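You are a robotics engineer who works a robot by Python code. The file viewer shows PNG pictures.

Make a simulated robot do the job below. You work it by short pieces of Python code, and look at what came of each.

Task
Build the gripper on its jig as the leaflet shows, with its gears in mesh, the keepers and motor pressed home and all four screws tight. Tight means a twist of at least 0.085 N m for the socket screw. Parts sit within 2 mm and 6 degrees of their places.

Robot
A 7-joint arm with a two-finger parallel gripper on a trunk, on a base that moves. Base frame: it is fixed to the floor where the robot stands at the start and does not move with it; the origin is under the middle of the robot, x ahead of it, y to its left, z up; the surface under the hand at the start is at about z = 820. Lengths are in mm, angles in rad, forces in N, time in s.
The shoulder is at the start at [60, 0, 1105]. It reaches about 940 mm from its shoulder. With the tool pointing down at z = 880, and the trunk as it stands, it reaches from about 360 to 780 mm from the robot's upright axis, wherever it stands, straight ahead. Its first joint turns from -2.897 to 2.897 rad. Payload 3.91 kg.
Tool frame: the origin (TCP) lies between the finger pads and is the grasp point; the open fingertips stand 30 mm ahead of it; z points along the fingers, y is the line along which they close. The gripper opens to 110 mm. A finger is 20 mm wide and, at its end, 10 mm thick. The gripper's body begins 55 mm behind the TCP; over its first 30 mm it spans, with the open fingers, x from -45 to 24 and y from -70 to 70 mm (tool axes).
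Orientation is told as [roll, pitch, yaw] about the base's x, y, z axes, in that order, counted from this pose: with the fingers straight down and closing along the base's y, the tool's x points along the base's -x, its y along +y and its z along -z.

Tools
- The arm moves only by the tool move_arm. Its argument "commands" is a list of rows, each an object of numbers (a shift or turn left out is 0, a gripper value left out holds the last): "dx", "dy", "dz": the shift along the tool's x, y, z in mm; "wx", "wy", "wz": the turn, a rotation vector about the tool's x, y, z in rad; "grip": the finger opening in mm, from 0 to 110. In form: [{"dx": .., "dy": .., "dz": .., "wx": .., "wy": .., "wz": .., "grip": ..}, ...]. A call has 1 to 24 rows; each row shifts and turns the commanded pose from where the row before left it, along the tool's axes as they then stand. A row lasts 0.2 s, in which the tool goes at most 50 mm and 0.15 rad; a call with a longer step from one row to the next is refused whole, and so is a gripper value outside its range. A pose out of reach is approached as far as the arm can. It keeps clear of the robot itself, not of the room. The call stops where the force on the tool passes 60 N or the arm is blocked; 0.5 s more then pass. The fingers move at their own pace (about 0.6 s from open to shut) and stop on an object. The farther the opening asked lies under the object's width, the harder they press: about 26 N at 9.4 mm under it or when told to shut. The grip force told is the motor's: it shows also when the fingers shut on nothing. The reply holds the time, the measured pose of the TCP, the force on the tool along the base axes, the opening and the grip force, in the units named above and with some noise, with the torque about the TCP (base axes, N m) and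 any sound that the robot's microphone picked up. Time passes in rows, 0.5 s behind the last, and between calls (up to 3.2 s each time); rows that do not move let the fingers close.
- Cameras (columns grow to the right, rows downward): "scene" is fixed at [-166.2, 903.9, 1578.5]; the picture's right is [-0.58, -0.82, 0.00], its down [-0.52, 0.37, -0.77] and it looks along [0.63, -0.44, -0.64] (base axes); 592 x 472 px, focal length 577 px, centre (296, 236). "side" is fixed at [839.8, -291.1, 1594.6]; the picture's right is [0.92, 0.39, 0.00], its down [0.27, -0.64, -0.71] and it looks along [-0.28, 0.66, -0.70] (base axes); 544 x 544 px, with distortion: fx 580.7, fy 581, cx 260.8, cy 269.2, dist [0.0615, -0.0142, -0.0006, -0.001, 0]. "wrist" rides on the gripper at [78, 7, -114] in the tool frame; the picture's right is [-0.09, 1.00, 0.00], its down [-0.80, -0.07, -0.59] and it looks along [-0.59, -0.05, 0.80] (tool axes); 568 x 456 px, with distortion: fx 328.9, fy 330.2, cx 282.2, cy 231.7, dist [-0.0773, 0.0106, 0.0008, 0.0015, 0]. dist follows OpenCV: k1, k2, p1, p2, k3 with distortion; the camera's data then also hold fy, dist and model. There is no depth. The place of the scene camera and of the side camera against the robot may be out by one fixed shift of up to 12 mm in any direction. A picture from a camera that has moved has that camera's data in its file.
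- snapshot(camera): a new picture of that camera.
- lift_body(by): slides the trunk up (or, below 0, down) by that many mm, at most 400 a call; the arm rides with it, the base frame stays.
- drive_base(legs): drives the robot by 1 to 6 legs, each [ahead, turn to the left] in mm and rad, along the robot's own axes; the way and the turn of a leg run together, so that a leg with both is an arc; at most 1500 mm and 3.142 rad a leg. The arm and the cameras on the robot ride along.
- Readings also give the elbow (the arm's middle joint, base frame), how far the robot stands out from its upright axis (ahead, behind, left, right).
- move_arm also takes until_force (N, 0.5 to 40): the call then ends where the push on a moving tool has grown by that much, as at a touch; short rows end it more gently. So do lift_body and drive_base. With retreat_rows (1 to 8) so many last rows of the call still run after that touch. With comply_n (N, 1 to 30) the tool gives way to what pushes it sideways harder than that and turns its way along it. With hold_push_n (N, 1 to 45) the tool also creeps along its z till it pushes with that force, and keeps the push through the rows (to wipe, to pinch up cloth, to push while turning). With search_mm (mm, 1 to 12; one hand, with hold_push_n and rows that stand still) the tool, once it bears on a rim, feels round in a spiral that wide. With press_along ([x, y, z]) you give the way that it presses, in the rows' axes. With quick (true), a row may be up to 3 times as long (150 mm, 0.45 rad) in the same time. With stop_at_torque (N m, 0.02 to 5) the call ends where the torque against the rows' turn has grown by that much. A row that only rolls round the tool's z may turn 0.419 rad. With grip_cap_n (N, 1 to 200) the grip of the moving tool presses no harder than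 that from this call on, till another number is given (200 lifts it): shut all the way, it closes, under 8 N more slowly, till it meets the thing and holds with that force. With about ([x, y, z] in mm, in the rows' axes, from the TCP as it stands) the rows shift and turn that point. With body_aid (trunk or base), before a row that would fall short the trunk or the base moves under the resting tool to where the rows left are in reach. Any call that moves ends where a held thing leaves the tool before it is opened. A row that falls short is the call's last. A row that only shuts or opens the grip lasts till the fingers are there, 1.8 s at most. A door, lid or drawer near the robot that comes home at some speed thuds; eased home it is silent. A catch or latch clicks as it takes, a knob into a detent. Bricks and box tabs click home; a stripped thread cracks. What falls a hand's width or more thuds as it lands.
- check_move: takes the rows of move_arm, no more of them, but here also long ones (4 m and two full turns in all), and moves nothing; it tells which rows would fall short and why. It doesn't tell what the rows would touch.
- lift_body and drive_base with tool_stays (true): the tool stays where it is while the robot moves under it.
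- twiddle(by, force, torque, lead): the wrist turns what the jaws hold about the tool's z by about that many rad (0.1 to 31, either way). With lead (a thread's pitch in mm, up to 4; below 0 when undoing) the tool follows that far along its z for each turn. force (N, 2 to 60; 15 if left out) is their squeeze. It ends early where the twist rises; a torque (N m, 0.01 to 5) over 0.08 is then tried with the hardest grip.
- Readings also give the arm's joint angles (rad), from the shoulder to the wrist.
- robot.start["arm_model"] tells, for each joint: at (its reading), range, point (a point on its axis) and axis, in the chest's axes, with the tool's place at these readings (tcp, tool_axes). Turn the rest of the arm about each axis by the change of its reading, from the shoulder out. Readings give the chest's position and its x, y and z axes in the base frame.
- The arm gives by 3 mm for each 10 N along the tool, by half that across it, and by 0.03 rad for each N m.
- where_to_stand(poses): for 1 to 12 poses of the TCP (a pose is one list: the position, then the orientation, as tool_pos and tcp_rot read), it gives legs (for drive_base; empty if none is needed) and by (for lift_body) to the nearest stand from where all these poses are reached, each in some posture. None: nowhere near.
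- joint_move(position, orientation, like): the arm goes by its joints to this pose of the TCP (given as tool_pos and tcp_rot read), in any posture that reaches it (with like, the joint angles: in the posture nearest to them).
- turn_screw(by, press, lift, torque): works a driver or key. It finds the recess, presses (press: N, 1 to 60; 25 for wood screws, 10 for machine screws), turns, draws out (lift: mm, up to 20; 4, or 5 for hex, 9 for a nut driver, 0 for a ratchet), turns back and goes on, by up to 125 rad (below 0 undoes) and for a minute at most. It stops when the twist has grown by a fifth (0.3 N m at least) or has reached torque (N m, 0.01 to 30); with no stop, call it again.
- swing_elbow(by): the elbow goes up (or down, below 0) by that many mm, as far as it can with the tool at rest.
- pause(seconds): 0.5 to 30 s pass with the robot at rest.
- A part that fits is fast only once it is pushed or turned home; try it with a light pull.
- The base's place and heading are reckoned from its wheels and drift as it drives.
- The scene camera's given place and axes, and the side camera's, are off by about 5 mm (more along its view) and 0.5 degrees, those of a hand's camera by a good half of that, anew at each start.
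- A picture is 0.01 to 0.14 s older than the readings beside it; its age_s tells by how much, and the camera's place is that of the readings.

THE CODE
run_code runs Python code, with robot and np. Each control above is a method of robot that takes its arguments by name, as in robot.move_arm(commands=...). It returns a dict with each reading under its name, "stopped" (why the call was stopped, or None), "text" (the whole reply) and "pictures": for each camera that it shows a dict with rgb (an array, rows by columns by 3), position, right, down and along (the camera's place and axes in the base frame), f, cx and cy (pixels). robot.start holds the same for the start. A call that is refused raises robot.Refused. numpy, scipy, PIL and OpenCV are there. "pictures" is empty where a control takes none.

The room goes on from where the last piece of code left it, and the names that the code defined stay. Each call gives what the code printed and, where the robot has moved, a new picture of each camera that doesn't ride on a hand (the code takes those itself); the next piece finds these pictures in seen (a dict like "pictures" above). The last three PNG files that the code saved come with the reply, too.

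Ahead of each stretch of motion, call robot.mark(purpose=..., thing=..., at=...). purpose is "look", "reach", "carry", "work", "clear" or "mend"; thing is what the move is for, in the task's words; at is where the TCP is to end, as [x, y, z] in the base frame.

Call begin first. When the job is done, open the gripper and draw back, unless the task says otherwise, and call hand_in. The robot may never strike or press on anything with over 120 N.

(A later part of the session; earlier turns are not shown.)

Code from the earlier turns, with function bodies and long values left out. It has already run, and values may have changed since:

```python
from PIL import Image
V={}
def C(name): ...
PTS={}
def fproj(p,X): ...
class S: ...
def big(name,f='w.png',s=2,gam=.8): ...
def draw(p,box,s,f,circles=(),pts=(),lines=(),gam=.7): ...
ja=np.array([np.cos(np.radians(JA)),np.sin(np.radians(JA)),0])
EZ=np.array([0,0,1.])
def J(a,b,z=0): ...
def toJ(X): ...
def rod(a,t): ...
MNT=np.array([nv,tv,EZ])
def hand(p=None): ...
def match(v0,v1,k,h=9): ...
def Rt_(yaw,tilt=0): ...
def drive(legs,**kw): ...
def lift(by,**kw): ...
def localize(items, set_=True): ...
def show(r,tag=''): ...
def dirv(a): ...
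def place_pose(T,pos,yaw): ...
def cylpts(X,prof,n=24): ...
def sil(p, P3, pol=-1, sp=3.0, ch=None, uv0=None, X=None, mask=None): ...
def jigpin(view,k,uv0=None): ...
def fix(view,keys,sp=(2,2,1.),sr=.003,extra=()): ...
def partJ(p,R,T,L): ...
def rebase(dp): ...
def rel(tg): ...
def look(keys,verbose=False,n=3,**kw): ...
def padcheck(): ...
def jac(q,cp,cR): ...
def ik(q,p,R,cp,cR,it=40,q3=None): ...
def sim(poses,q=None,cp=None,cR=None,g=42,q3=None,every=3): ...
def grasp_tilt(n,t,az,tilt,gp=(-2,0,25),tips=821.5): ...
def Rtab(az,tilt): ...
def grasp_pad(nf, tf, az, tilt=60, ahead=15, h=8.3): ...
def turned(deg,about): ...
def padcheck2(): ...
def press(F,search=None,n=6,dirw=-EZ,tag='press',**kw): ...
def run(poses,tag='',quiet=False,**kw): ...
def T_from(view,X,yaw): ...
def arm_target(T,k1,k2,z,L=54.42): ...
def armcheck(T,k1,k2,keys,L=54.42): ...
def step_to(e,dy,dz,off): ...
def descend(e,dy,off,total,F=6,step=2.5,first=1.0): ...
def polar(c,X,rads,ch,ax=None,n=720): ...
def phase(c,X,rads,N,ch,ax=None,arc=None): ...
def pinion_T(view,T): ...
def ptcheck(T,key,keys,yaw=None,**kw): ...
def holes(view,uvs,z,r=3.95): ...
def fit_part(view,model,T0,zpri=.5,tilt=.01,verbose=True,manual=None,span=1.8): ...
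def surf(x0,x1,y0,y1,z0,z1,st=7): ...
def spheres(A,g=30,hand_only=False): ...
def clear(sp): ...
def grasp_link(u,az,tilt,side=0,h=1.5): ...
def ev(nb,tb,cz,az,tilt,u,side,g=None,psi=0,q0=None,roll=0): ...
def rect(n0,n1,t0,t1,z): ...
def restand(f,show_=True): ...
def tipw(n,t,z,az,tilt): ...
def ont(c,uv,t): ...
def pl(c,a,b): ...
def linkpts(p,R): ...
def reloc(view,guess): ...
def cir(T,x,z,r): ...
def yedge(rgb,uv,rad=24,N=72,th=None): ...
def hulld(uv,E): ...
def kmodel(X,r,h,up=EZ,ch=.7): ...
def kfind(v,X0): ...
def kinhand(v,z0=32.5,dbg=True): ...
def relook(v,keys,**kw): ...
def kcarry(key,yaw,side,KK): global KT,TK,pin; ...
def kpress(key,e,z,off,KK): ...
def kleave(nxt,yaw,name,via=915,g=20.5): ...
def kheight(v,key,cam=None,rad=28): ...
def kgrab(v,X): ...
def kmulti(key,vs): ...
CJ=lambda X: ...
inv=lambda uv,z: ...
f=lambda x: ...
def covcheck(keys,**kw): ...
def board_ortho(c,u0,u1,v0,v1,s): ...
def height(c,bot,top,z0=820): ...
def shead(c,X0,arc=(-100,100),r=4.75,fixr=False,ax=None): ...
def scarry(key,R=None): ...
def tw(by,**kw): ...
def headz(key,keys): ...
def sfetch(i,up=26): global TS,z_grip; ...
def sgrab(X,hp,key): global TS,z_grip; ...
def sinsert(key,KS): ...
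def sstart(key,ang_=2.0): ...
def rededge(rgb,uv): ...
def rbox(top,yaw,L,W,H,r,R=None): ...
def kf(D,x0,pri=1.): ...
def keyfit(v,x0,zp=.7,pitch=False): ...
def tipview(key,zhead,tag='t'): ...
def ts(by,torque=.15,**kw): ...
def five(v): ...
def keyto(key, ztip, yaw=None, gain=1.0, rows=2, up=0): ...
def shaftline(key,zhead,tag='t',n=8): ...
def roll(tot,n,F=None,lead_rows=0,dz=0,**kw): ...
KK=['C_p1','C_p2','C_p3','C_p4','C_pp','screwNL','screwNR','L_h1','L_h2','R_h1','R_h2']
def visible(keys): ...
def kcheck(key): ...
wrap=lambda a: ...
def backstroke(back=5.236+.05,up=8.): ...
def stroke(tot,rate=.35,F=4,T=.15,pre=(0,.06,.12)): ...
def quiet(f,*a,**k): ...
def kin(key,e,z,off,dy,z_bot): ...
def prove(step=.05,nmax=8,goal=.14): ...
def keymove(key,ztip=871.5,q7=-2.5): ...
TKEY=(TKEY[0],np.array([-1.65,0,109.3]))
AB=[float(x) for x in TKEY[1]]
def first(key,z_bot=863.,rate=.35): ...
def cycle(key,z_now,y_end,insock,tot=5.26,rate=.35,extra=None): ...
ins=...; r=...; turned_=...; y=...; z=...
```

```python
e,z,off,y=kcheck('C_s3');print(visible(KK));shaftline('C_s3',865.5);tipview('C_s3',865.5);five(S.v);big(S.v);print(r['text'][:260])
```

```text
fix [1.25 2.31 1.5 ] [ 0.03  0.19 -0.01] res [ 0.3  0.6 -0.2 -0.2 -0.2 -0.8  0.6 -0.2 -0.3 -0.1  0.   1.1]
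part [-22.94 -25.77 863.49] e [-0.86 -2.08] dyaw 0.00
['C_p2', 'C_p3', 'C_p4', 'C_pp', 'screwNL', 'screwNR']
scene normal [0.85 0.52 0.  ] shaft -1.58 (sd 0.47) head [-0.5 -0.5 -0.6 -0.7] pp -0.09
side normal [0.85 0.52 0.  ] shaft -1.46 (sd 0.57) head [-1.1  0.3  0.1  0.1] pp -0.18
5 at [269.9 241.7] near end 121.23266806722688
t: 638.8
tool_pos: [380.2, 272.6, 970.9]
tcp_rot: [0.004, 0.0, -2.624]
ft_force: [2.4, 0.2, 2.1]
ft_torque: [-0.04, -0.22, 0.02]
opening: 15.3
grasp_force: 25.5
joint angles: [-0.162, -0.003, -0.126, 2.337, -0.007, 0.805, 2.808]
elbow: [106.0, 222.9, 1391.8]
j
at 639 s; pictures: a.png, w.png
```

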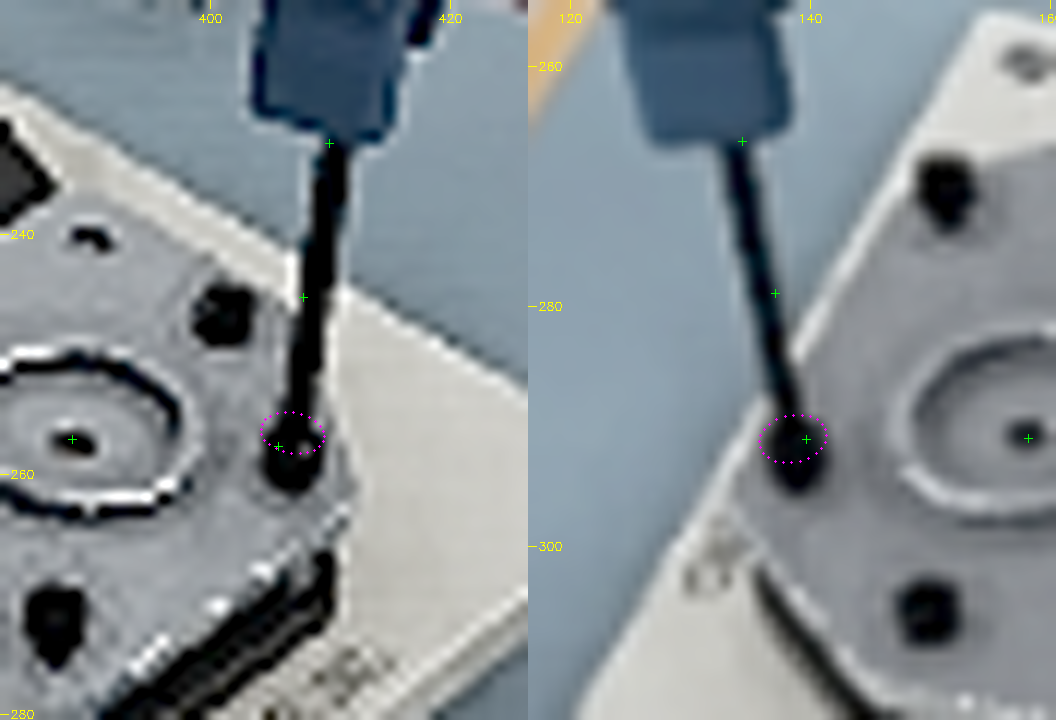

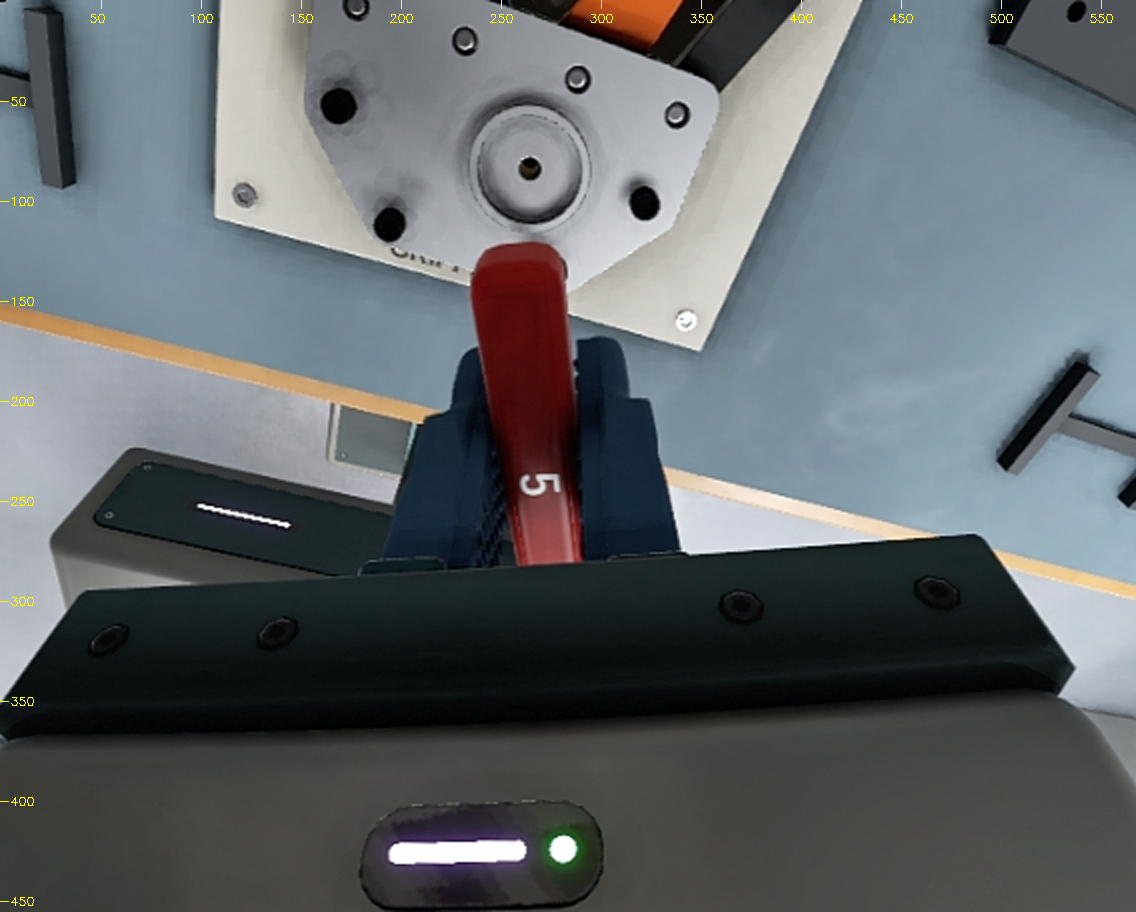

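```python
def runscrew(key,z,y,turned_,ins,zm0=866.6,nmax=4):
    for i in range(nmax):
        zb=z;zbot=zm0-(turned_-2)/6.283-3.6
        r,e,z,y,tot=quiet(cycle,key,zbot if ins else z,y,ins,tot=5.26 if ins else 5.5);turned_+=tot
        ins=z<zm0-(turned_-2)/6.283-1.1;print('== depth %.2f advance %.2f turned %.1f in socket'%(z,zb-z,turned_),ins,'bottom expected %.1f'%(zm0-(turned_-2)/6.283-3.6))
        if r['stopped'] or turned_>24.5 or np.linalg.norm(e)>2.6:break
    return r,e,z,y,turned_,ins
r,e,z,y,turned_,ins=runscrew('C_s3',z,y,turned_,True)
```

```text
part [-24.67 -27.8  868.06] e [ 0.87 -0.05] dyaw 0.00
in t 643.9 pos [360.42 266.16 974.84] rot [ -0.21   0.14 151.81] err [ 3.07 -1.38 -1.82] F [0.0, 0.6, 0.6] T [0.0, -0.07, -0.01] open 15.3 25.8 STOP: stopped in row 5: the force on the tool 
part [-23.65 -27.01 865.94] e [-0.15 -0.84] dyaw 0.00
align t 644.2 pos [360.42 266.17 974.84] rot [ -0.22   0.14 151.81] err [ 3.1  -0.6  -1.82] F [-0.1, -0.2, 0.8] T [0.03, -0.03, -0.04] open 15.3 25.4 
part [-23.67 -27.01 865.94] e [-0.13 -0.84] dyaw 0.00
stroke t 648.3 pos [359.47 269.22 974.21] rot [   0.46    0.25 -149.22] err [ 3.1 -0.6  1.2] F [1.7, -1.1, 3.5] T [-0.05, -0.08, -0.02] open 15.3 26.0 
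   turned 5.28 q [-0.11 -0.01 -0.08  2.34 -0.01  0.8   2.81] [0.175, -5.76]
part [-22.72 -26.51 864.54] e [-1.08 -1.34] dyaw 0.00
== depth 864.54 advance -1.05 turned 18.0 in socket False bottom expected 860.5
part [-24.15 -27.38 866.12] e [ 0.35 -0.47] dyaw 0.00
in t 653.7 pos [360.09 264.86 972.75] rot [  0.    -0.18 167.58] err [ 2.63 -3.3  -2.13] F [0.4, 1.1, 1.0] T [0.01, 0.01, -0.02] open 15.3 26.5 STOP: stopped in row 5: the force on the tool 
part [-24.   -28.34 864.4 ] e [0.2  0.49] dyaw 0.00
stroke t 657.9 pos [360.13 268.23 969.66] rot [   0.15    0.32 -147.65] err [ 2.63 -3.3   1.2 ] F [1.9, 1.4, 3.1] T [0.2, -0.19, -0.01] open 15.3 26.1 
   turned 5.51 q [-0.1  -0.   -0.07  2.34 -0.    0.8   2.77] [0.175, -5.76]
part [-22.92 -26.49 861.15] e [-0.88 -1.36] dyaw 0.00
== depth 861.15 advance 3.39 turned 23.5 in socket True bottom expected 859.6
part [-23.93 -27.98 866.22] e [0.13 0.13] dyaw 0.00
in t 663.1 pos [359.98 265.52 968.5 ] rot [ -0.24   0.17 154.56] err [ 2.7  -4.16  0.29] F [0.2, -0.3, 1.9] T [-0.07, -0.1, 0.0] open 15.3 25.6 
part [-23.01 -27.99 860.73] e [-0.79  0.14] dyaw 0.00
stroke t 667.2 pos [359.8  267.07 967.38] rot [   0.18    0.3  -147.26] err [ 2.7  -4.16  1.2 ] F [1.5, -0.7, 3.5] T [-0.03, -0.14, -0.01] open 15.3 26.4 
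   turned 5.27 q [-0.1   0.   -0.07  2.34 -0.    0.79  2.76] [0.175, -5.76]
part [-22.95 -26.84 859.94] e [-0.85 -1.01] dyaw 0.00
== depth 859.94 advance 1.21 turned 28.8 in socket True bottom expected 858.7
at 667 s; pictures: scene, side
```

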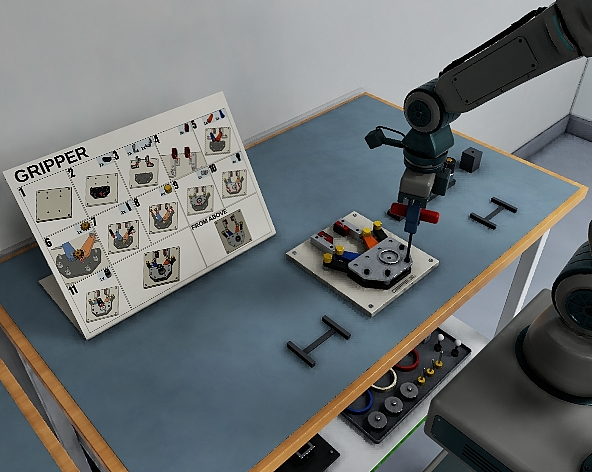

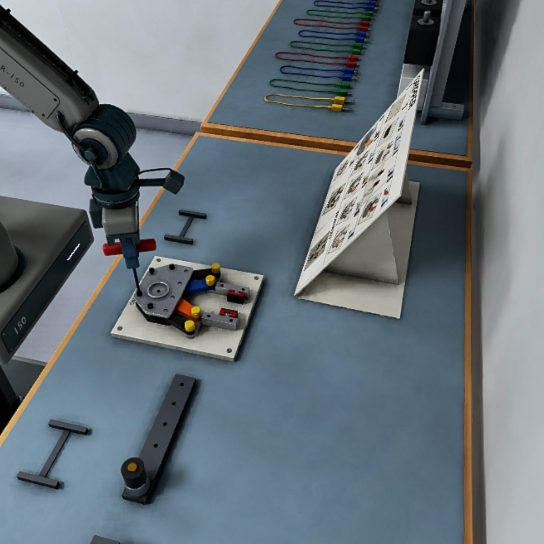

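```python
TKEY=(TKEY[0],np.array([-2.3,0,109.3]));AB=[float(x) for x in TKEY[1]];PTS['C_s3']=J(-23.8,-27.55,856)
for rate in(.18,.13):
    zb=z;r,e,z,y,tot=quiet(cycle,'C_s3',z,y,True,rate=rate);print('== depth',z,'advance',zb-z,r['stopped'],r.get('heard'))
    if r['stopped'] or z>zb+.6:break
```

```text
part [-24.49 -28.45 866.2 ] e [0.69 0.9 ] dyaw 0.00
in t 672.2 pos [360.49 265.96 967.94] rot [  0.02   0.12 154.52] err [ 3.3  -3.97  1.61] F [1.0, -1.1, 1.1] T [-0.02, -0.08, 0.02] open 15.3 26.3 
part [-23.61 -27.58 860.25] e [-0.19  0.03] dyaw 0.00
stroke t 676.0 pos [354.58 267.94 968.63] rot [-0.24 -0.73  3.61] err [ 3.3  -3.97  1.2 ] F [1.8, -1.0, 3.5] T [-0.13, -0.19, -0.01] open 15.3 26.0 
   turned 2.65 q [-0.12 -0.01 -0.09  2.36 -0.01  0.78  0.14] [2.793, -3.142]
stroke t 679.7 pos [359.54 268.31 967.24] rot [   0.24    0.32 -146.68] err [ 3.3  -3.97  1.2 ] F [0.3, 0.0, 4.4] T [-0.05, -0.06, -0.03] open 15.3 25.7 
   turned 2.61 q [-0.1   0.   -0.07  2.34 -0.    0.79  2.75] [0.175, -5.76]
part [-23.16 -26.58 859.15] e [-0.64 -0.97] dyaw 0.00
== depth 859.153496362358 advance 0.7892518793161116 None None
part [-24.04 -27.72 864.75] e [0.24 0.17] dyaw 0.00
in t 685.1 pos [359.18 266.82 971.48] rot [ -0.36   0.49 155.1 ] err [ 2.42 -3.58  1.6 ] F [-0.4, 0.7, 0.2] T [-0.01, -0.01, 0.0] open 15.3 25.9 STOP: stopped in row 6: the force on the tool
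part [-23.96 -26.82 862.7 ] e [ 0.16 -0.73] dyaw 0.00
stroke t 690.2 pos [356.   266.81 969.  ] rot [-0.46  0.04 37.99] err [ 2.42 -3.58  1.2 ] F [0.2, -0.6, -0.6] T [-0.04, -0.04, -0.01] open 15.3 25.7 STOP: stopped in row 19: the torque grew 
   turned 2.06 q [-0.13 -0.01 -0.1   2.35 -0.01  0.79 -0.47] [3.491, -2.443]
part [-25.19 -27.31 860.79] e [ 1.39 -0.24] dyaw 0.00
== depth 860.7933841298724 advance -1.639887767514324 stopped in row 19: the torque grew by the amount asked; the commanded pose is now the measured one None
at 690 s; pictures: scene, side
```

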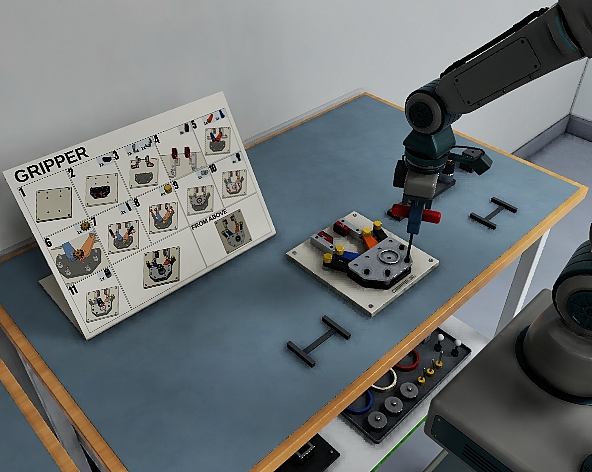

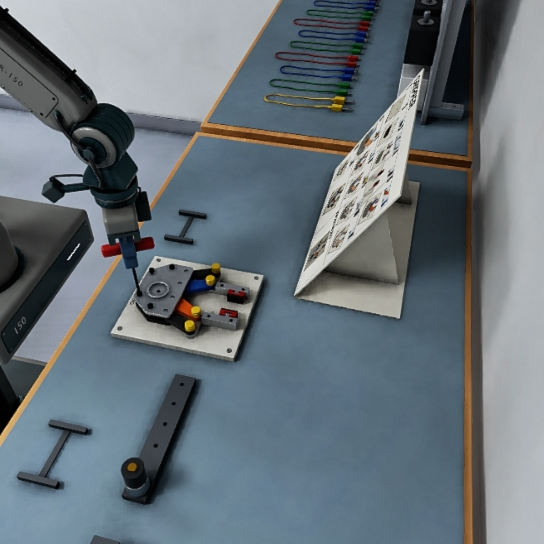

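```python
run([(S.p+e[0]*.5*ja-[0,0,2.4],S.R,None)],'seat')
log=prove(.05,8)
e,z,off,y=kcheck('C_s3')
```

```text
seat t 690.6 pos [356.03 266.79 968.58] rot [-0.46  0.05 38.06] err [ 1.77 -3.71  3.19] F [0.0, -0.6, 2.1] T [-0.05, 0.0, 0.02] open 15.3 26.0 
q7 -0.426 T [-0.1, 0.07, 0.12] F [-0.4, 0.0, 3.7] open 15.3 None
q7 -0.365 T [-0.1, 0.07, 0.16] F [-0.4, -2.2, 3.3] open 15.3 None
fix [ 0.43 -0.1  -0.12] [ 0.03  0.06 -0.12] res [ 0.  -0.5  0.1  0.5 -0.1 -0. ]
part [-25.16 -27.24 859.86] e [ 1.36 -0.31] dyaw 0.00
at 692 s; pictures: scene, side
```

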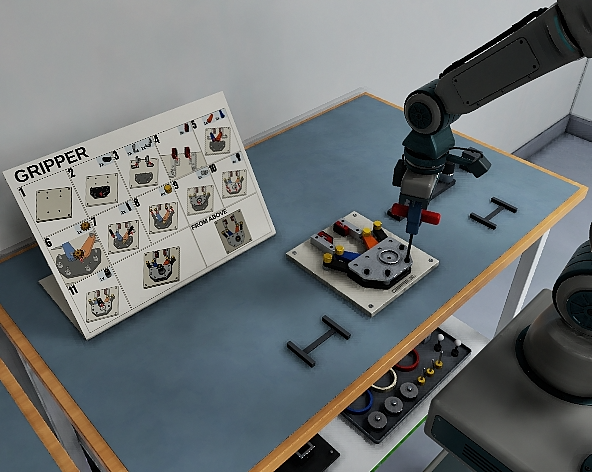

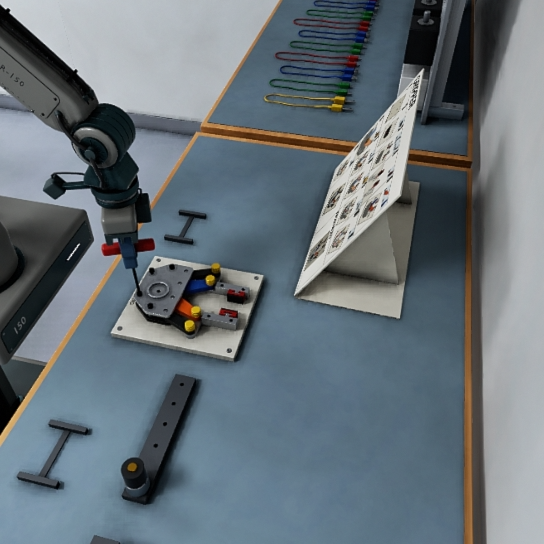

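```python
PTS['C_s2']=J(-24.0,28.0,856)
e,z,off,y=keymove('C_s2');shaftline('C_s2',866.5);five(S.v);tipview('C_s2',866.8)
hp,hR=V[S.v]['fixhand'];print('tool x,y in n,t',MNT@hR[:,0],MNT@hR[:,1],'lean',np.degrees(hR[:2,2]))
```

```text
fix [ 0.42 -0.1  -0.12] [ 0.03  0.06 -0.13] res [ 0.  -0.5  0.1  0.5 -0.1 -0. ]
part [-25.17 -27.24 859.85] e [ 1.37 -0.31] dyaw 0.00
refused row 4 steps farther than a row can; nothing moved
move t 694.5 pos [355.43 321.86 979.65] rot [  0.13   0.25 154.79] err [0. 0. 0.] F [-1.0, -0.5, -0.2] T [-0.01, 0.01, -0.03] open 15.3 26.3 
   q [-0.2   0.    0.    2.3  -0.    0.84 -2.34] [5.236, -0.524]
   screwNR [ 0.32 -0.18  0.  ] r 3.87 res 0.24 DROPPED
fix [ 1.68  1.01 -0.02] [ 0.03 -0.03  0.09] res [-0.   0.1  0.1 -0.  -0.1  0.   0.1 -0.1]
part [-20.48  27.58 870.31] e [-3.52  0.42] dyaw 0.00
scene normal [0.83 0.56 0.  ] shaft 0.57 (sd 0.57) head [0.3 0.4 0.6 0.6] pp 0.09
side normal [0.87 0.49 0.  ] shaft 0.49 (sd 0.18) head [0.3 0.3 0.3 0.4] pp -0.18
5 at [265.96 245.2 ] near end 121.7039695945946
tool x,y in n,t [ 0.83 -0.55  0.  ] [-0.55 -0.83  0.  ] lean [ 0.2 -0.2]
at 694 s; pictures: scene, side, a.png
```

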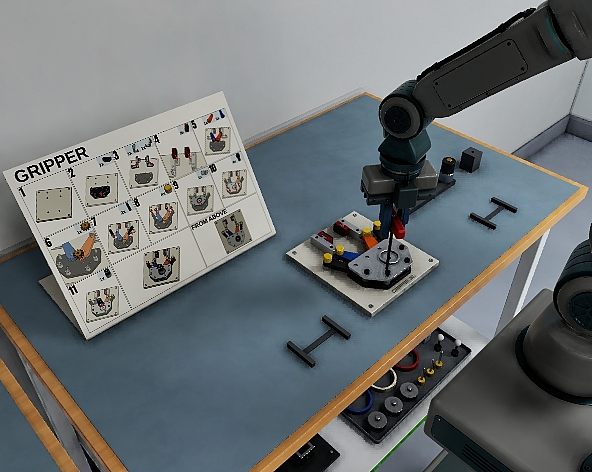

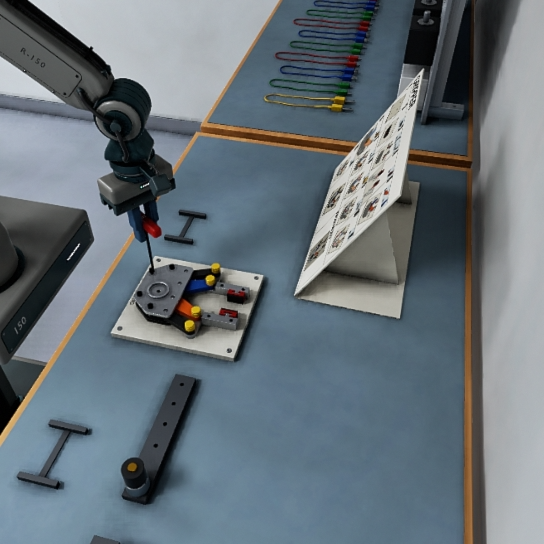

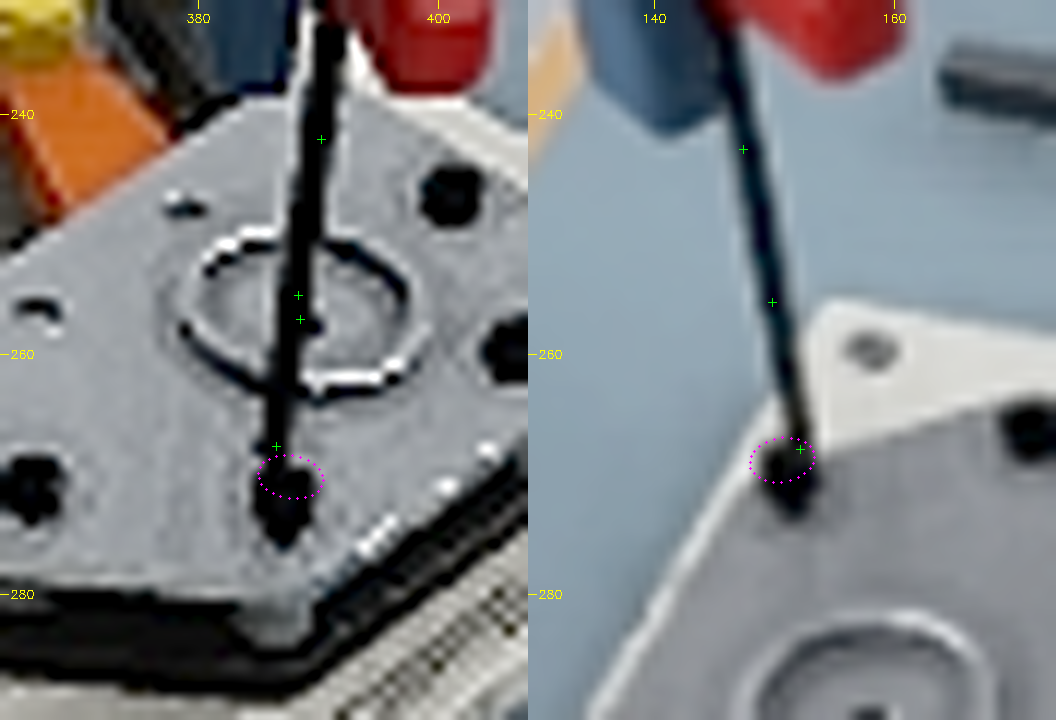

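```python
TKEY=(TKEY[0],np.array([-3.0,0,109.3]));AB=[float(x) for x in TKEY[1]];PTS['C_s2']=J(-23.8,28.1,856)
r,e,z,y=quiet(first,'C_s2');turned_=2+5.1;ins=z<864.6;print('== depth',z,ins)
if np.linalg.norm(e)<2.2 and not r['stopped']:r,e,z,y,turned_,ins=runscrew('C_s2',z,y,turned_,ins,nmax=2)
```

```text
part [-21.06  27.97 870.31] e [-2.74  0.13] dyaw 0.00
in t 696.1 pos [351.71 320.67 975.32] rot [  0.14   0.27 154.72] err [-1.64 -0.56  0.  ] F [-0.5, -0.3, 0.4] T [-0.02, 0.03, -0.01] open 15.3 26.7 STOP: stopped in row 6: the force on the to
part [-24.18  27.86 866.03] e [0.38 0.24] dyaw 0.00
stroke t 700.5 pos [352.36 325.13 974.12] rot [   0.25   -0.4  -136.8 ] err [-1.64 -0.56  1.2 ] F [0.3, -2.3, 2.6] T [-0.17, 0.01, 0.03] open 15.3 26.0 
   turned 5.10 q [-0.2   0.01  0.01  2.31 -0.01  0.83  2.77] [0.175, -5.76]
part [-23.45  28.86 866.19] e [-0.35 -0.76] dyaw 0.00
== depth 866.1867219767106 False
part [-23.3   28.04 868.86] e [-0.5   0.06] dyaw 0.00
in t 706.2 pos [353.55 323.63 971.33] rot [   0.23    0.1  -179.1 ] err [-0.67 -0.1   1.37] F [-0.4, 0.7, 0.0] T [-0.03, -0.01, 0.01] open 15.3 25.7 STOP: stopped in row 6: the force on the 
part [-23.37  28.4  863.23] e [-0.43 -0.3 ] dyaw 0.00
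stroke t 710.4 pos [351.97 324.88 970.52] rot [   0.28    0.41 -134.03] err [-0.67 -0.1   1.2 ] F [1.5, 0.0, 3.6] T [0.04, -0.18, 0.01] open 15.3 25.5 
   turned 5.50 q [-0.2   0.01  0.    2.32 -0.    0.8   2.71] [0.175, -5.585]
part [-23.22  29.08 862.61] e [-0.58 -0.98] dyaw 0.00
== depth 862.61 advance 3.58 turned 12.6 in socket True bottom expected 861.3
part [-23.97  28.02 867.73] e [0.17 0.08] dyaw 0.00
in t 716.1 pos [353.42 322.65 971.46] rot [  0.38  -0.15 167.4 ] err [-0.14 -0.13 -1.17] F [0.1, -0.5, 0.4] T [-0.04, -0.04, 0.0] open 15.3 26.3 STOP: stopped in row 6: the force on the tool
part [-22.75  27.86 862.59] e [-1.05  0.24] dyaw 0.00
stroke t 720.2 pos [353.06 324.94 969.38] rot [   0.62   -0.32 -133.88] err [-0.14 -0.13  1.2 ] F [1.2, -0.6, 3.1] T [-0.07, -0.09, 0.01] open 15.3 26.5 
   turned 5.28 q [-0.22  0.02 -0.    2.31 -0.01  0.81  2.72] [0.175, -5.585]
part [-23.21  28.75 861.07] e [-0.59 -0.65] dyaw 0.00
== depth 861.07 advance 1.54 turned 17.9 in socket True bottom expected 860.5
at 720 s; pictures: scene, side
```

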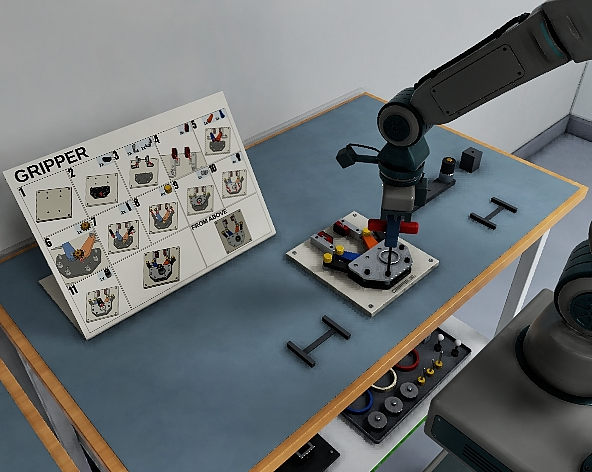

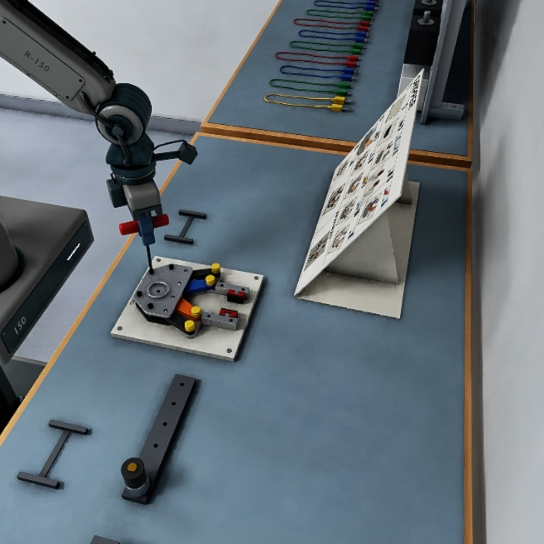

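```python
import inspect
robot.mark(purpose='work',thing='socket screw',at=[float(x) for x in np.r_[PTS['C_s2'][:2],858.5+109.3]])
for i in range(2):
    zb=z
    r,e,z,y,tot=quiet(cycle,'C_s2',z,y,True);turned_+=tot
    print('== depth %.2f advance %.2f turned %.1f'%(z,zb-z,turned_),e,r['stopped'])
    if r['stopped'] or zb-z<.35 or z<859.7 or np.linalg.norm(e)>2.5:break
```

```text
part [-23.65  28.11 867.52] e [-0.15 -0.01] dyaw 0.00
in t 726.1 pos [353.58 321.29 969.09] rot [  0.59   0.18 167.64] err [-0.71 -1.05 -0.36] F [0.0, 0.6, 1.0] T [-0.01, 0.03, 0.03] open 15.3 26.1 STOP: stopped in row 6: the force on the tool 
part [-22.9   27.64 861.33] e [-0.9   0.46] dyaw 0.00
stroke t 730.1 pos [353.23 325.24 968.97] rot [   0.39   -0.08 -133.93] err [-0.71 -1.05  1.2 ] F [-0.3, 0.5, 3.1] T [0.01, -0.04, 0.02] open 15.3 26.5 
   turned 5.26 q [-0.24  0.02 -0.02  2.32 -0.01  0.8   2.71] [0.175, -5.585]
part [-23.2   28.78 860.41] e [-0.6  -0.68] dyaw 0.00
== depth 860.41 advance 0.66 turned 23.1 [-0.6  -0.68] None
part [-23.31  27.39 866.04] e [-0.49  0.71] dyaw 0.00
in t 735.3 pos [353.98 322.   968.75] rot [  0.16  -0.19 167.8 ] err [-0.33 -1.61  0.19] F [0.1, 0.1, 0.5] T [0.0, -0.05, -0.03] open 15.3 26.1 
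part [-22.9   27.68 860.65] e [-0.9   0.42] dyaw 0.00
stroke t 739.4 pos [352.73 324.98 969.46] rot [   0.36    0.   -134.01] err [-0.33 -1.61  1.2 ] F [1.0, -1.0, 4.0] T [-0.04, -0.06, -0.01] open 15.3 25.9 
   turned 5.28 q [-0.24  0.02 -0.03  2.32 -0.    0.8   2.71] [0.175, -5.585]
part [-23.1   28.91 859.89] e [-0.7  -0.81] dyaw 0.00
== depth 859.89 advance 0.52 turned 28.4 [-0.7  -0.81] None
at 739 s; pictures: scene, side
```

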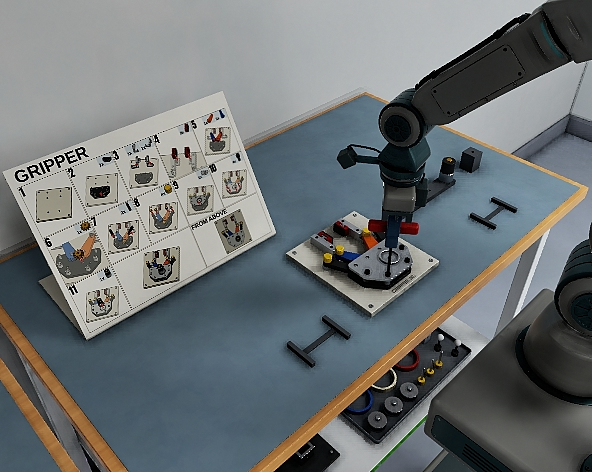

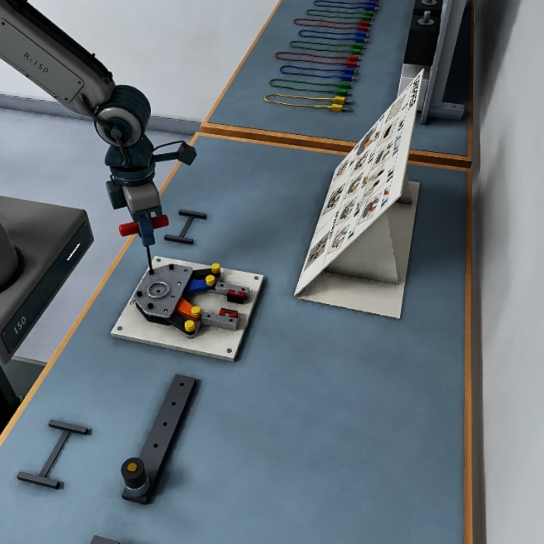

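```python
for i in range(2):
    zb=z
    r,e,z,y,tot=quiet(cycle,'C_s2',z,y,True,rate=.18 if i==0 else .13);turned_+=tot
    print('== depth %.2f advance %.2f turned %.1f'%(z,zb-z,turned_),e,r['stopped'])
    if r['stopped'] or zb-z<.3 or np.linalg.norm(e)>2.5:break
```

```text
part [-23.    27.2  865.96] e [-0.8  0.9] dyaw 0.00
in t 744.5 pos [352.29 322.54 971.06] rot [  0.31   0.01 168.3 ] err [-0.39 -1.89 -0.55] F [-0.1, -0.9, 0.5] T [-0.04, -0.01, -0.02] open 15.3 26.4 STOP: stopped in row 5: the force on the t
part [-23.24  28.05 862.77] e [-0.56  0.05] dyaw 0.00
stroke t 748.3 pos [348.12 323.67 970.47] rot [-0.43 -0.01 17.4 ] err [-0.39 -1.89  1.2 ] F [2.3, -0.9, 3.5] T [-0.13, -0.2, 0.02] open 15.3 26.1 
   turned 2.65 q [-0.21  0.    0.    2.33 -0.01  0.8   0.07] [2.793, -2.967]
stroke t 752.2 pos [352.86 323.86 969.33] rot [   0.2     0.18 -133.02] err [-0.39 -1.89  1.2 ] F [1.4, -1.9, 3.0] T [-0.08, -0.11, 0.13] open 15.3 25.9 
   turned 2.62 q [-0.22  0.02 -0.01  2.32 -0.    0.8   2.69] [0.175, -5.585]
part [-23.15  29.53 860.15] e [-0.65 -1.43] dyaw 0.00
== depth 860.15 advance -0.27 turned 33.6 [-0.65 -1.43] None
at 752 s; pictures: scene, side
```

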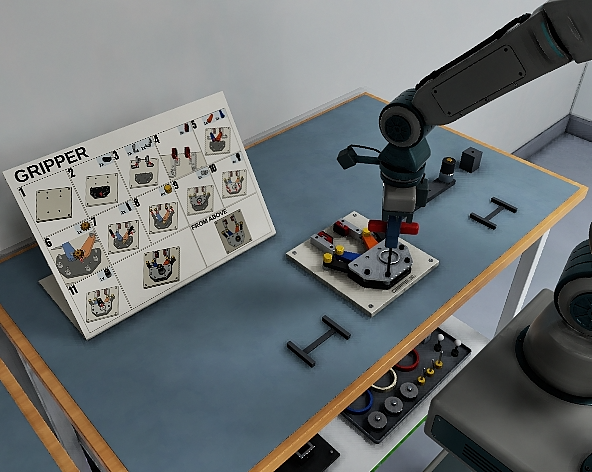

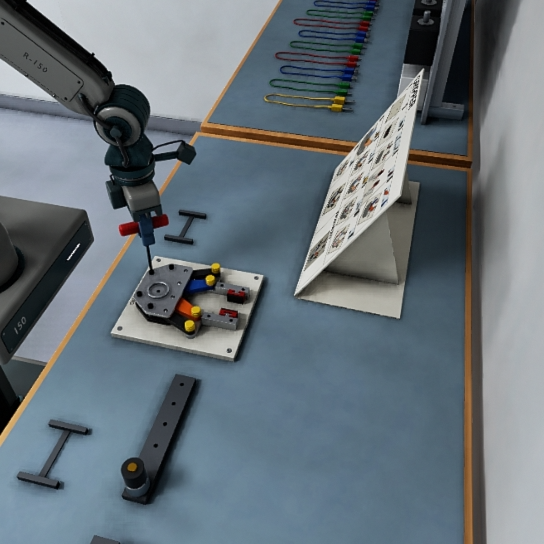

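```python
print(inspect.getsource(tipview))
r=robot.pause(seconds=.6);S.last=r;print(r['ft_torque'],r['ft_force'],r['joint angles'],r["joints allow a turn about the tool's z of"])
try:
    tipview()
except Exception as ex:print(ex)
```

```text
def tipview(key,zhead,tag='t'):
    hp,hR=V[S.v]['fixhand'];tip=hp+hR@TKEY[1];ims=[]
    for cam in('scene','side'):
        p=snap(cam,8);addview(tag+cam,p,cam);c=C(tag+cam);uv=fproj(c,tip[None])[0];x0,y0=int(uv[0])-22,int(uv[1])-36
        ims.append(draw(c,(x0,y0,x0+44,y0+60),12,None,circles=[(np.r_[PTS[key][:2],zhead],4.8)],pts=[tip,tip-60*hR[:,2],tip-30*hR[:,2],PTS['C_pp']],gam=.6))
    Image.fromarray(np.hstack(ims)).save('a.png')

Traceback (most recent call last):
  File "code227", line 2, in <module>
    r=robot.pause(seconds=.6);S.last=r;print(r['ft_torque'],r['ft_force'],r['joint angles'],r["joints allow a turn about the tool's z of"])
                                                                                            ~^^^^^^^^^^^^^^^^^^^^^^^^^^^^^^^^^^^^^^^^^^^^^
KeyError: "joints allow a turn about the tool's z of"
at 753 s; pictures: scene, side
```

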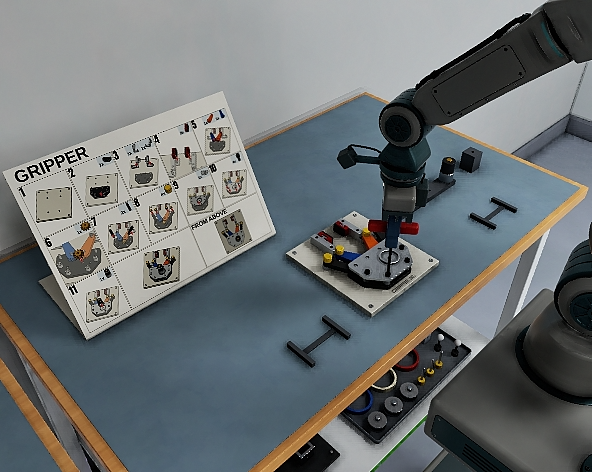

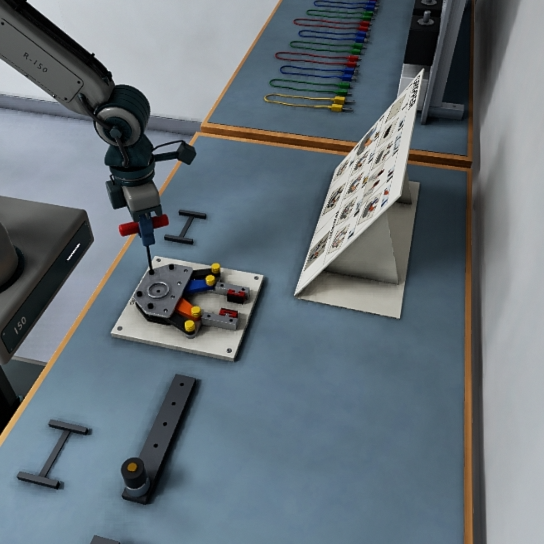

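```python
print(r['text'])
S.last["joints allow a turn about the tool's z of"]=[0.175,-5.585]
e,z,off,y=kcheck('C_s2');print(e,z,y)
tipview('C_s2',862.)
c=C(S.v);hp,hR=V[S.v]['fixhand'];tip=hp+hR@TKEY[1];uv=fproj(c,tip[None])[0];x0,y0=int(uv[0])-50,int(uv[1])-50
im=draw(c,(x0,y0,x0+100,y0+100),9,None,circles=[(np.r_[PTS['C_s2'][:2],862],4.8)],pts=[tip],gam=.6);Image.fromarray(im).save('b.png')
```

```text
t: 752.9
tool_pos: [373.7, 328.5, 969.0]
tcp_rot: [0.005, 0.004, -2.335]
ft_force: [1.2, -1.8, 3.5]
mean force: [1.17, -1.09, 3.32]
ft_torque: [-0.07, -0.14, 0.08]
opening: 15.3
grasp_force: 25.9
joint angles: [-0.222, 0.019, -0.01, 2.321, -0.002, 0.798, 2.69]
elbow: [114.4, 230.8, 1389.1]
trunk travel left (down, up): [-456.0, 154.0]
robot x, y, heading: [13.6, 204.9, 0.139]
stands out: [468.0, 250.0, 264.0, 258.0]
chest position: [9.9, 208.2, 1010.7]
chest axes: [[0.9899, 0.1417, 0.0], [-0.1417, 0.9899, 0.0001], [0.0, -0.0001, 1.0]]
   screwNR [1.58 0.61 0.  ] r 4.00 res 0.12 DROPPED
fix [ 1.62  2.88 -0.02] [ 0.23  0.26 -0.38] res [ 0.1 -0.   0.2 -0.   0.1 -0.1  0.2 -0.   0.2 -0.2 -0.9 -0.1 -0.4  0.3]
part [-23.17  29.52 860.01] e [-0.63 -1.42] dyaw 0.00
[-0.63 -1.42] 860.011884719745 -133.44942800327343
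at 753 s; pictures: a.png, b.png
```

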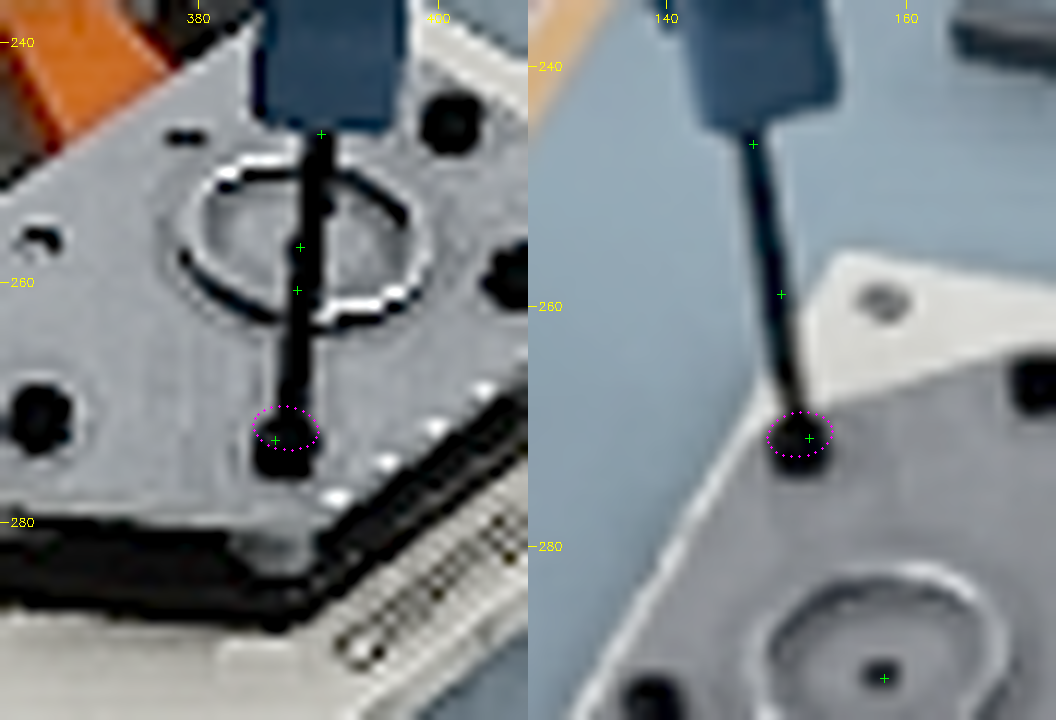

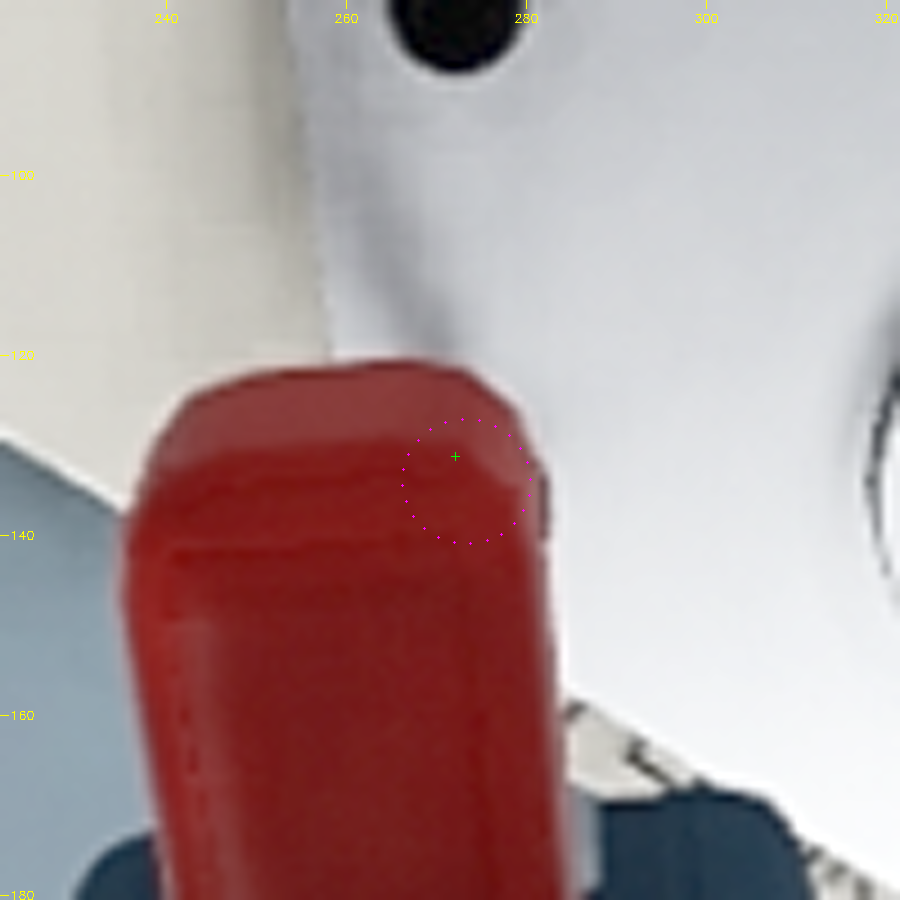

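```python
log=prove(.05,3);print(S.last["joints allow a turn about the tool's z of"])
e,z,off,y=kcheck('C_s2')
```

```text
q7 2.740 T [-0.08, -0.1, 0.13] F [0.8, -1.2, 3.9] open 15.3 None
q7 2.791 T [-0.02, -0.25, 0.14] F [1.8, -0.7, 3.3] open 15.3 None
[0.175, -5.76]
   screwNR [1.84 2.25 0.  ] r 4.05 res 0.12 DROPPED
fix [1.28 1.51 0.61] [ 0.23  0.06 -0.28] res [ 0.3  0.1  0.2  0.  -0.1 -0.1 -0.1  0.1  0.1 -0.1 -0.7 -0. ]
part [-23.02  29.56 860.3 ] e [-0.78 -1.46] dyaw 0.00
at 754 s; pictures: scene, side
```

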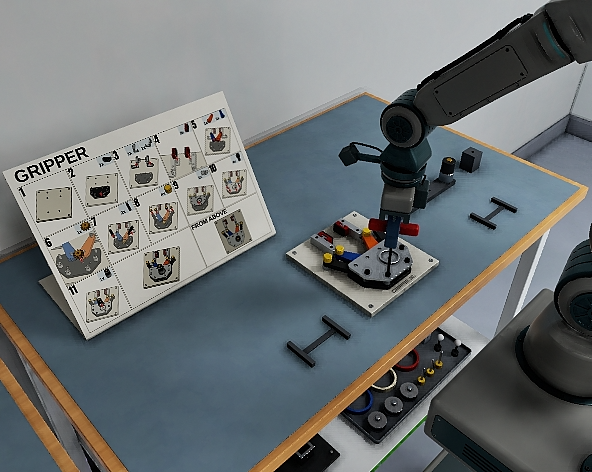

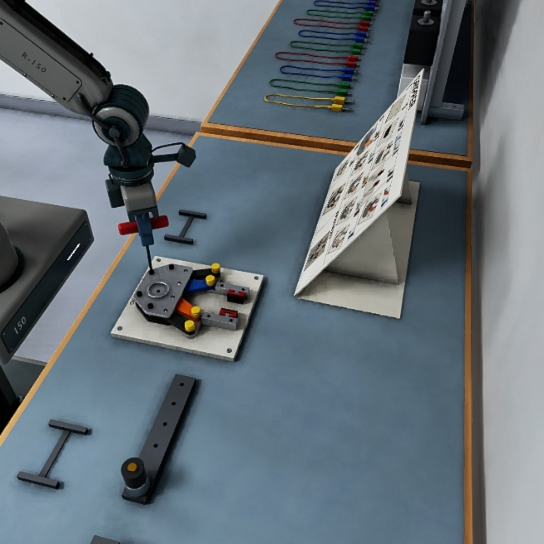

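```python
r=robot.snapshot(camera='side');print([k for k in r.keys()])
if 'ft_torque' in r:
    Ts=np.array([robot.snapshot(camera='side')['ft_torque'] for i in range(12)]);print(Ts.mean(0),Ts.std(0))
```

```text
['stopped', 'text', 'taken', 'pictures']
at 754 s; pictures: none, as the robot has not moved
```

```python
r=robot.move_arm(commands=[dict(wz=.045)],about=AB);S.last=r;S.R=S.R@rod(EZ,.045)
print(r['joint angles'],r['ft_torque'],r['ft_force'],r['opening'],r.get('heard'),r['stopped'],r["joints allow a turn about the tool's z of"])
print(np.round(toJ(PTS['C_s1']),2),np.round(toJ(PTS['C_s2']),2))
```

```text
[-0.22, 0.017, -0.016, 2.323, 0.003, 0.792, 2.82] [0.02, -0.23, 0.15] [2.2, -0.4, 4.4] 15.3 None None [0.175, -5.76]
[  5.9  49.5 856. ] [-23.8  28.1 856. ]
at 755 s; pictures: scene, side
```

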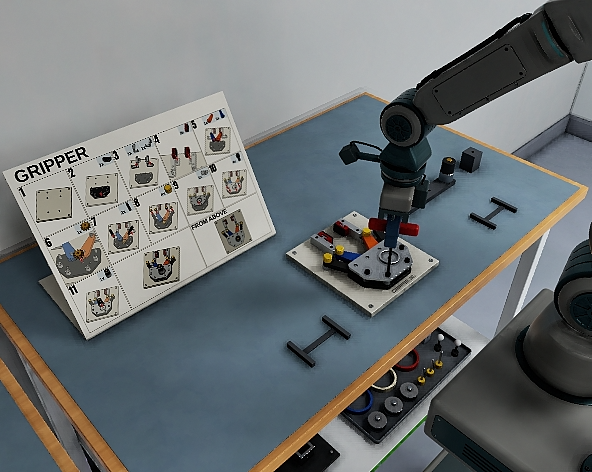

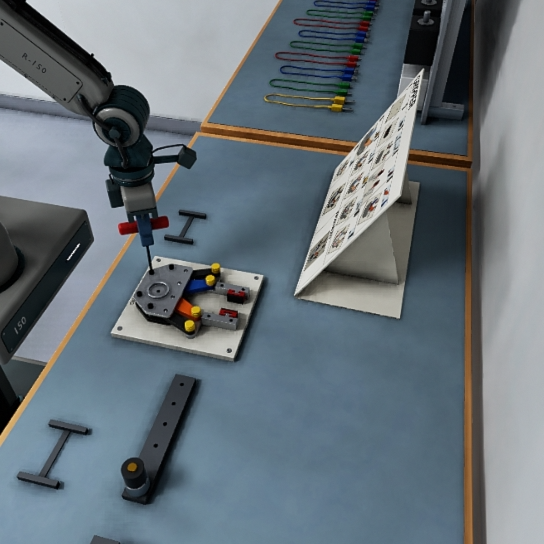

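```python
e,z,off,y=keymove('C_s1',ztip=868.,q7=-1.8);print(e,z,y)
tipview('C_s1',862.)
c=C(S.v);ims=[]
for k in ['C_s2','C_s3','C_s4','C_s1']:
    uv=fproj(c,np.r_[PTS[k][:2],860][None])[0];x0,y0=int(uv[0])-18,int(uv[1])-18
    if 0<=x0<568-36 and 0<=y0<456-36:
        ims.append(draw(c,(x0,y0,x0+36,y0+36),10,None,circles=[(np.r_[PTS[k][:2],862],4.25),(np.r_[PTS[k][:2],856],4.25)],gam=.6));print(k)
Image.fromarray(np.hstack(ims)).save('b.png')
```

```text
fix [2.65 2.48 1.82] [-0.03  0.21  0.25] res [ 0.3  0.2  0.2  0.1 -0.2 -0.2 -0.4 -0.3  0.1 -0.2 -0.6  0.1  0.6  0.6]
part [-22.93  29.66 860.74] e [-0.87 -1.56] dyaw 0.00
refused row 5 steps farther than a row can; nothing moved
move t 758.4 pos [376.03 344.98 974.05] rot [  0.21   0.02 123.32] err [0. 0. 0.] F [0.3, 0.1, -0.8] T [0.0, 0.03, 0.0] open 15.3 25.9 
   q [ 0.    0.09  0.25  2.22 -0.03  0.84 -1.73] [4.712, -1.222]
   L_h2 [ 0.2  -0.47  0.  ] r 4.34 res 0.25 DROPPED
fix [ 2.82  0.23 -0.66] [-0.02  0.02 -0.15] res [-0.4 -0.2  0.1 -0.   0.1  0.2  0.1 -0. ]
part [  4.31  48.09 864.09] e [1.59 1.41] dyaw 0.00
[1.59 1.41] 864.0922038321687 123.17099152815123
C_s2
C_s3
C_s1
at 758 s; pictures: scene, side, a.png, b.png
```

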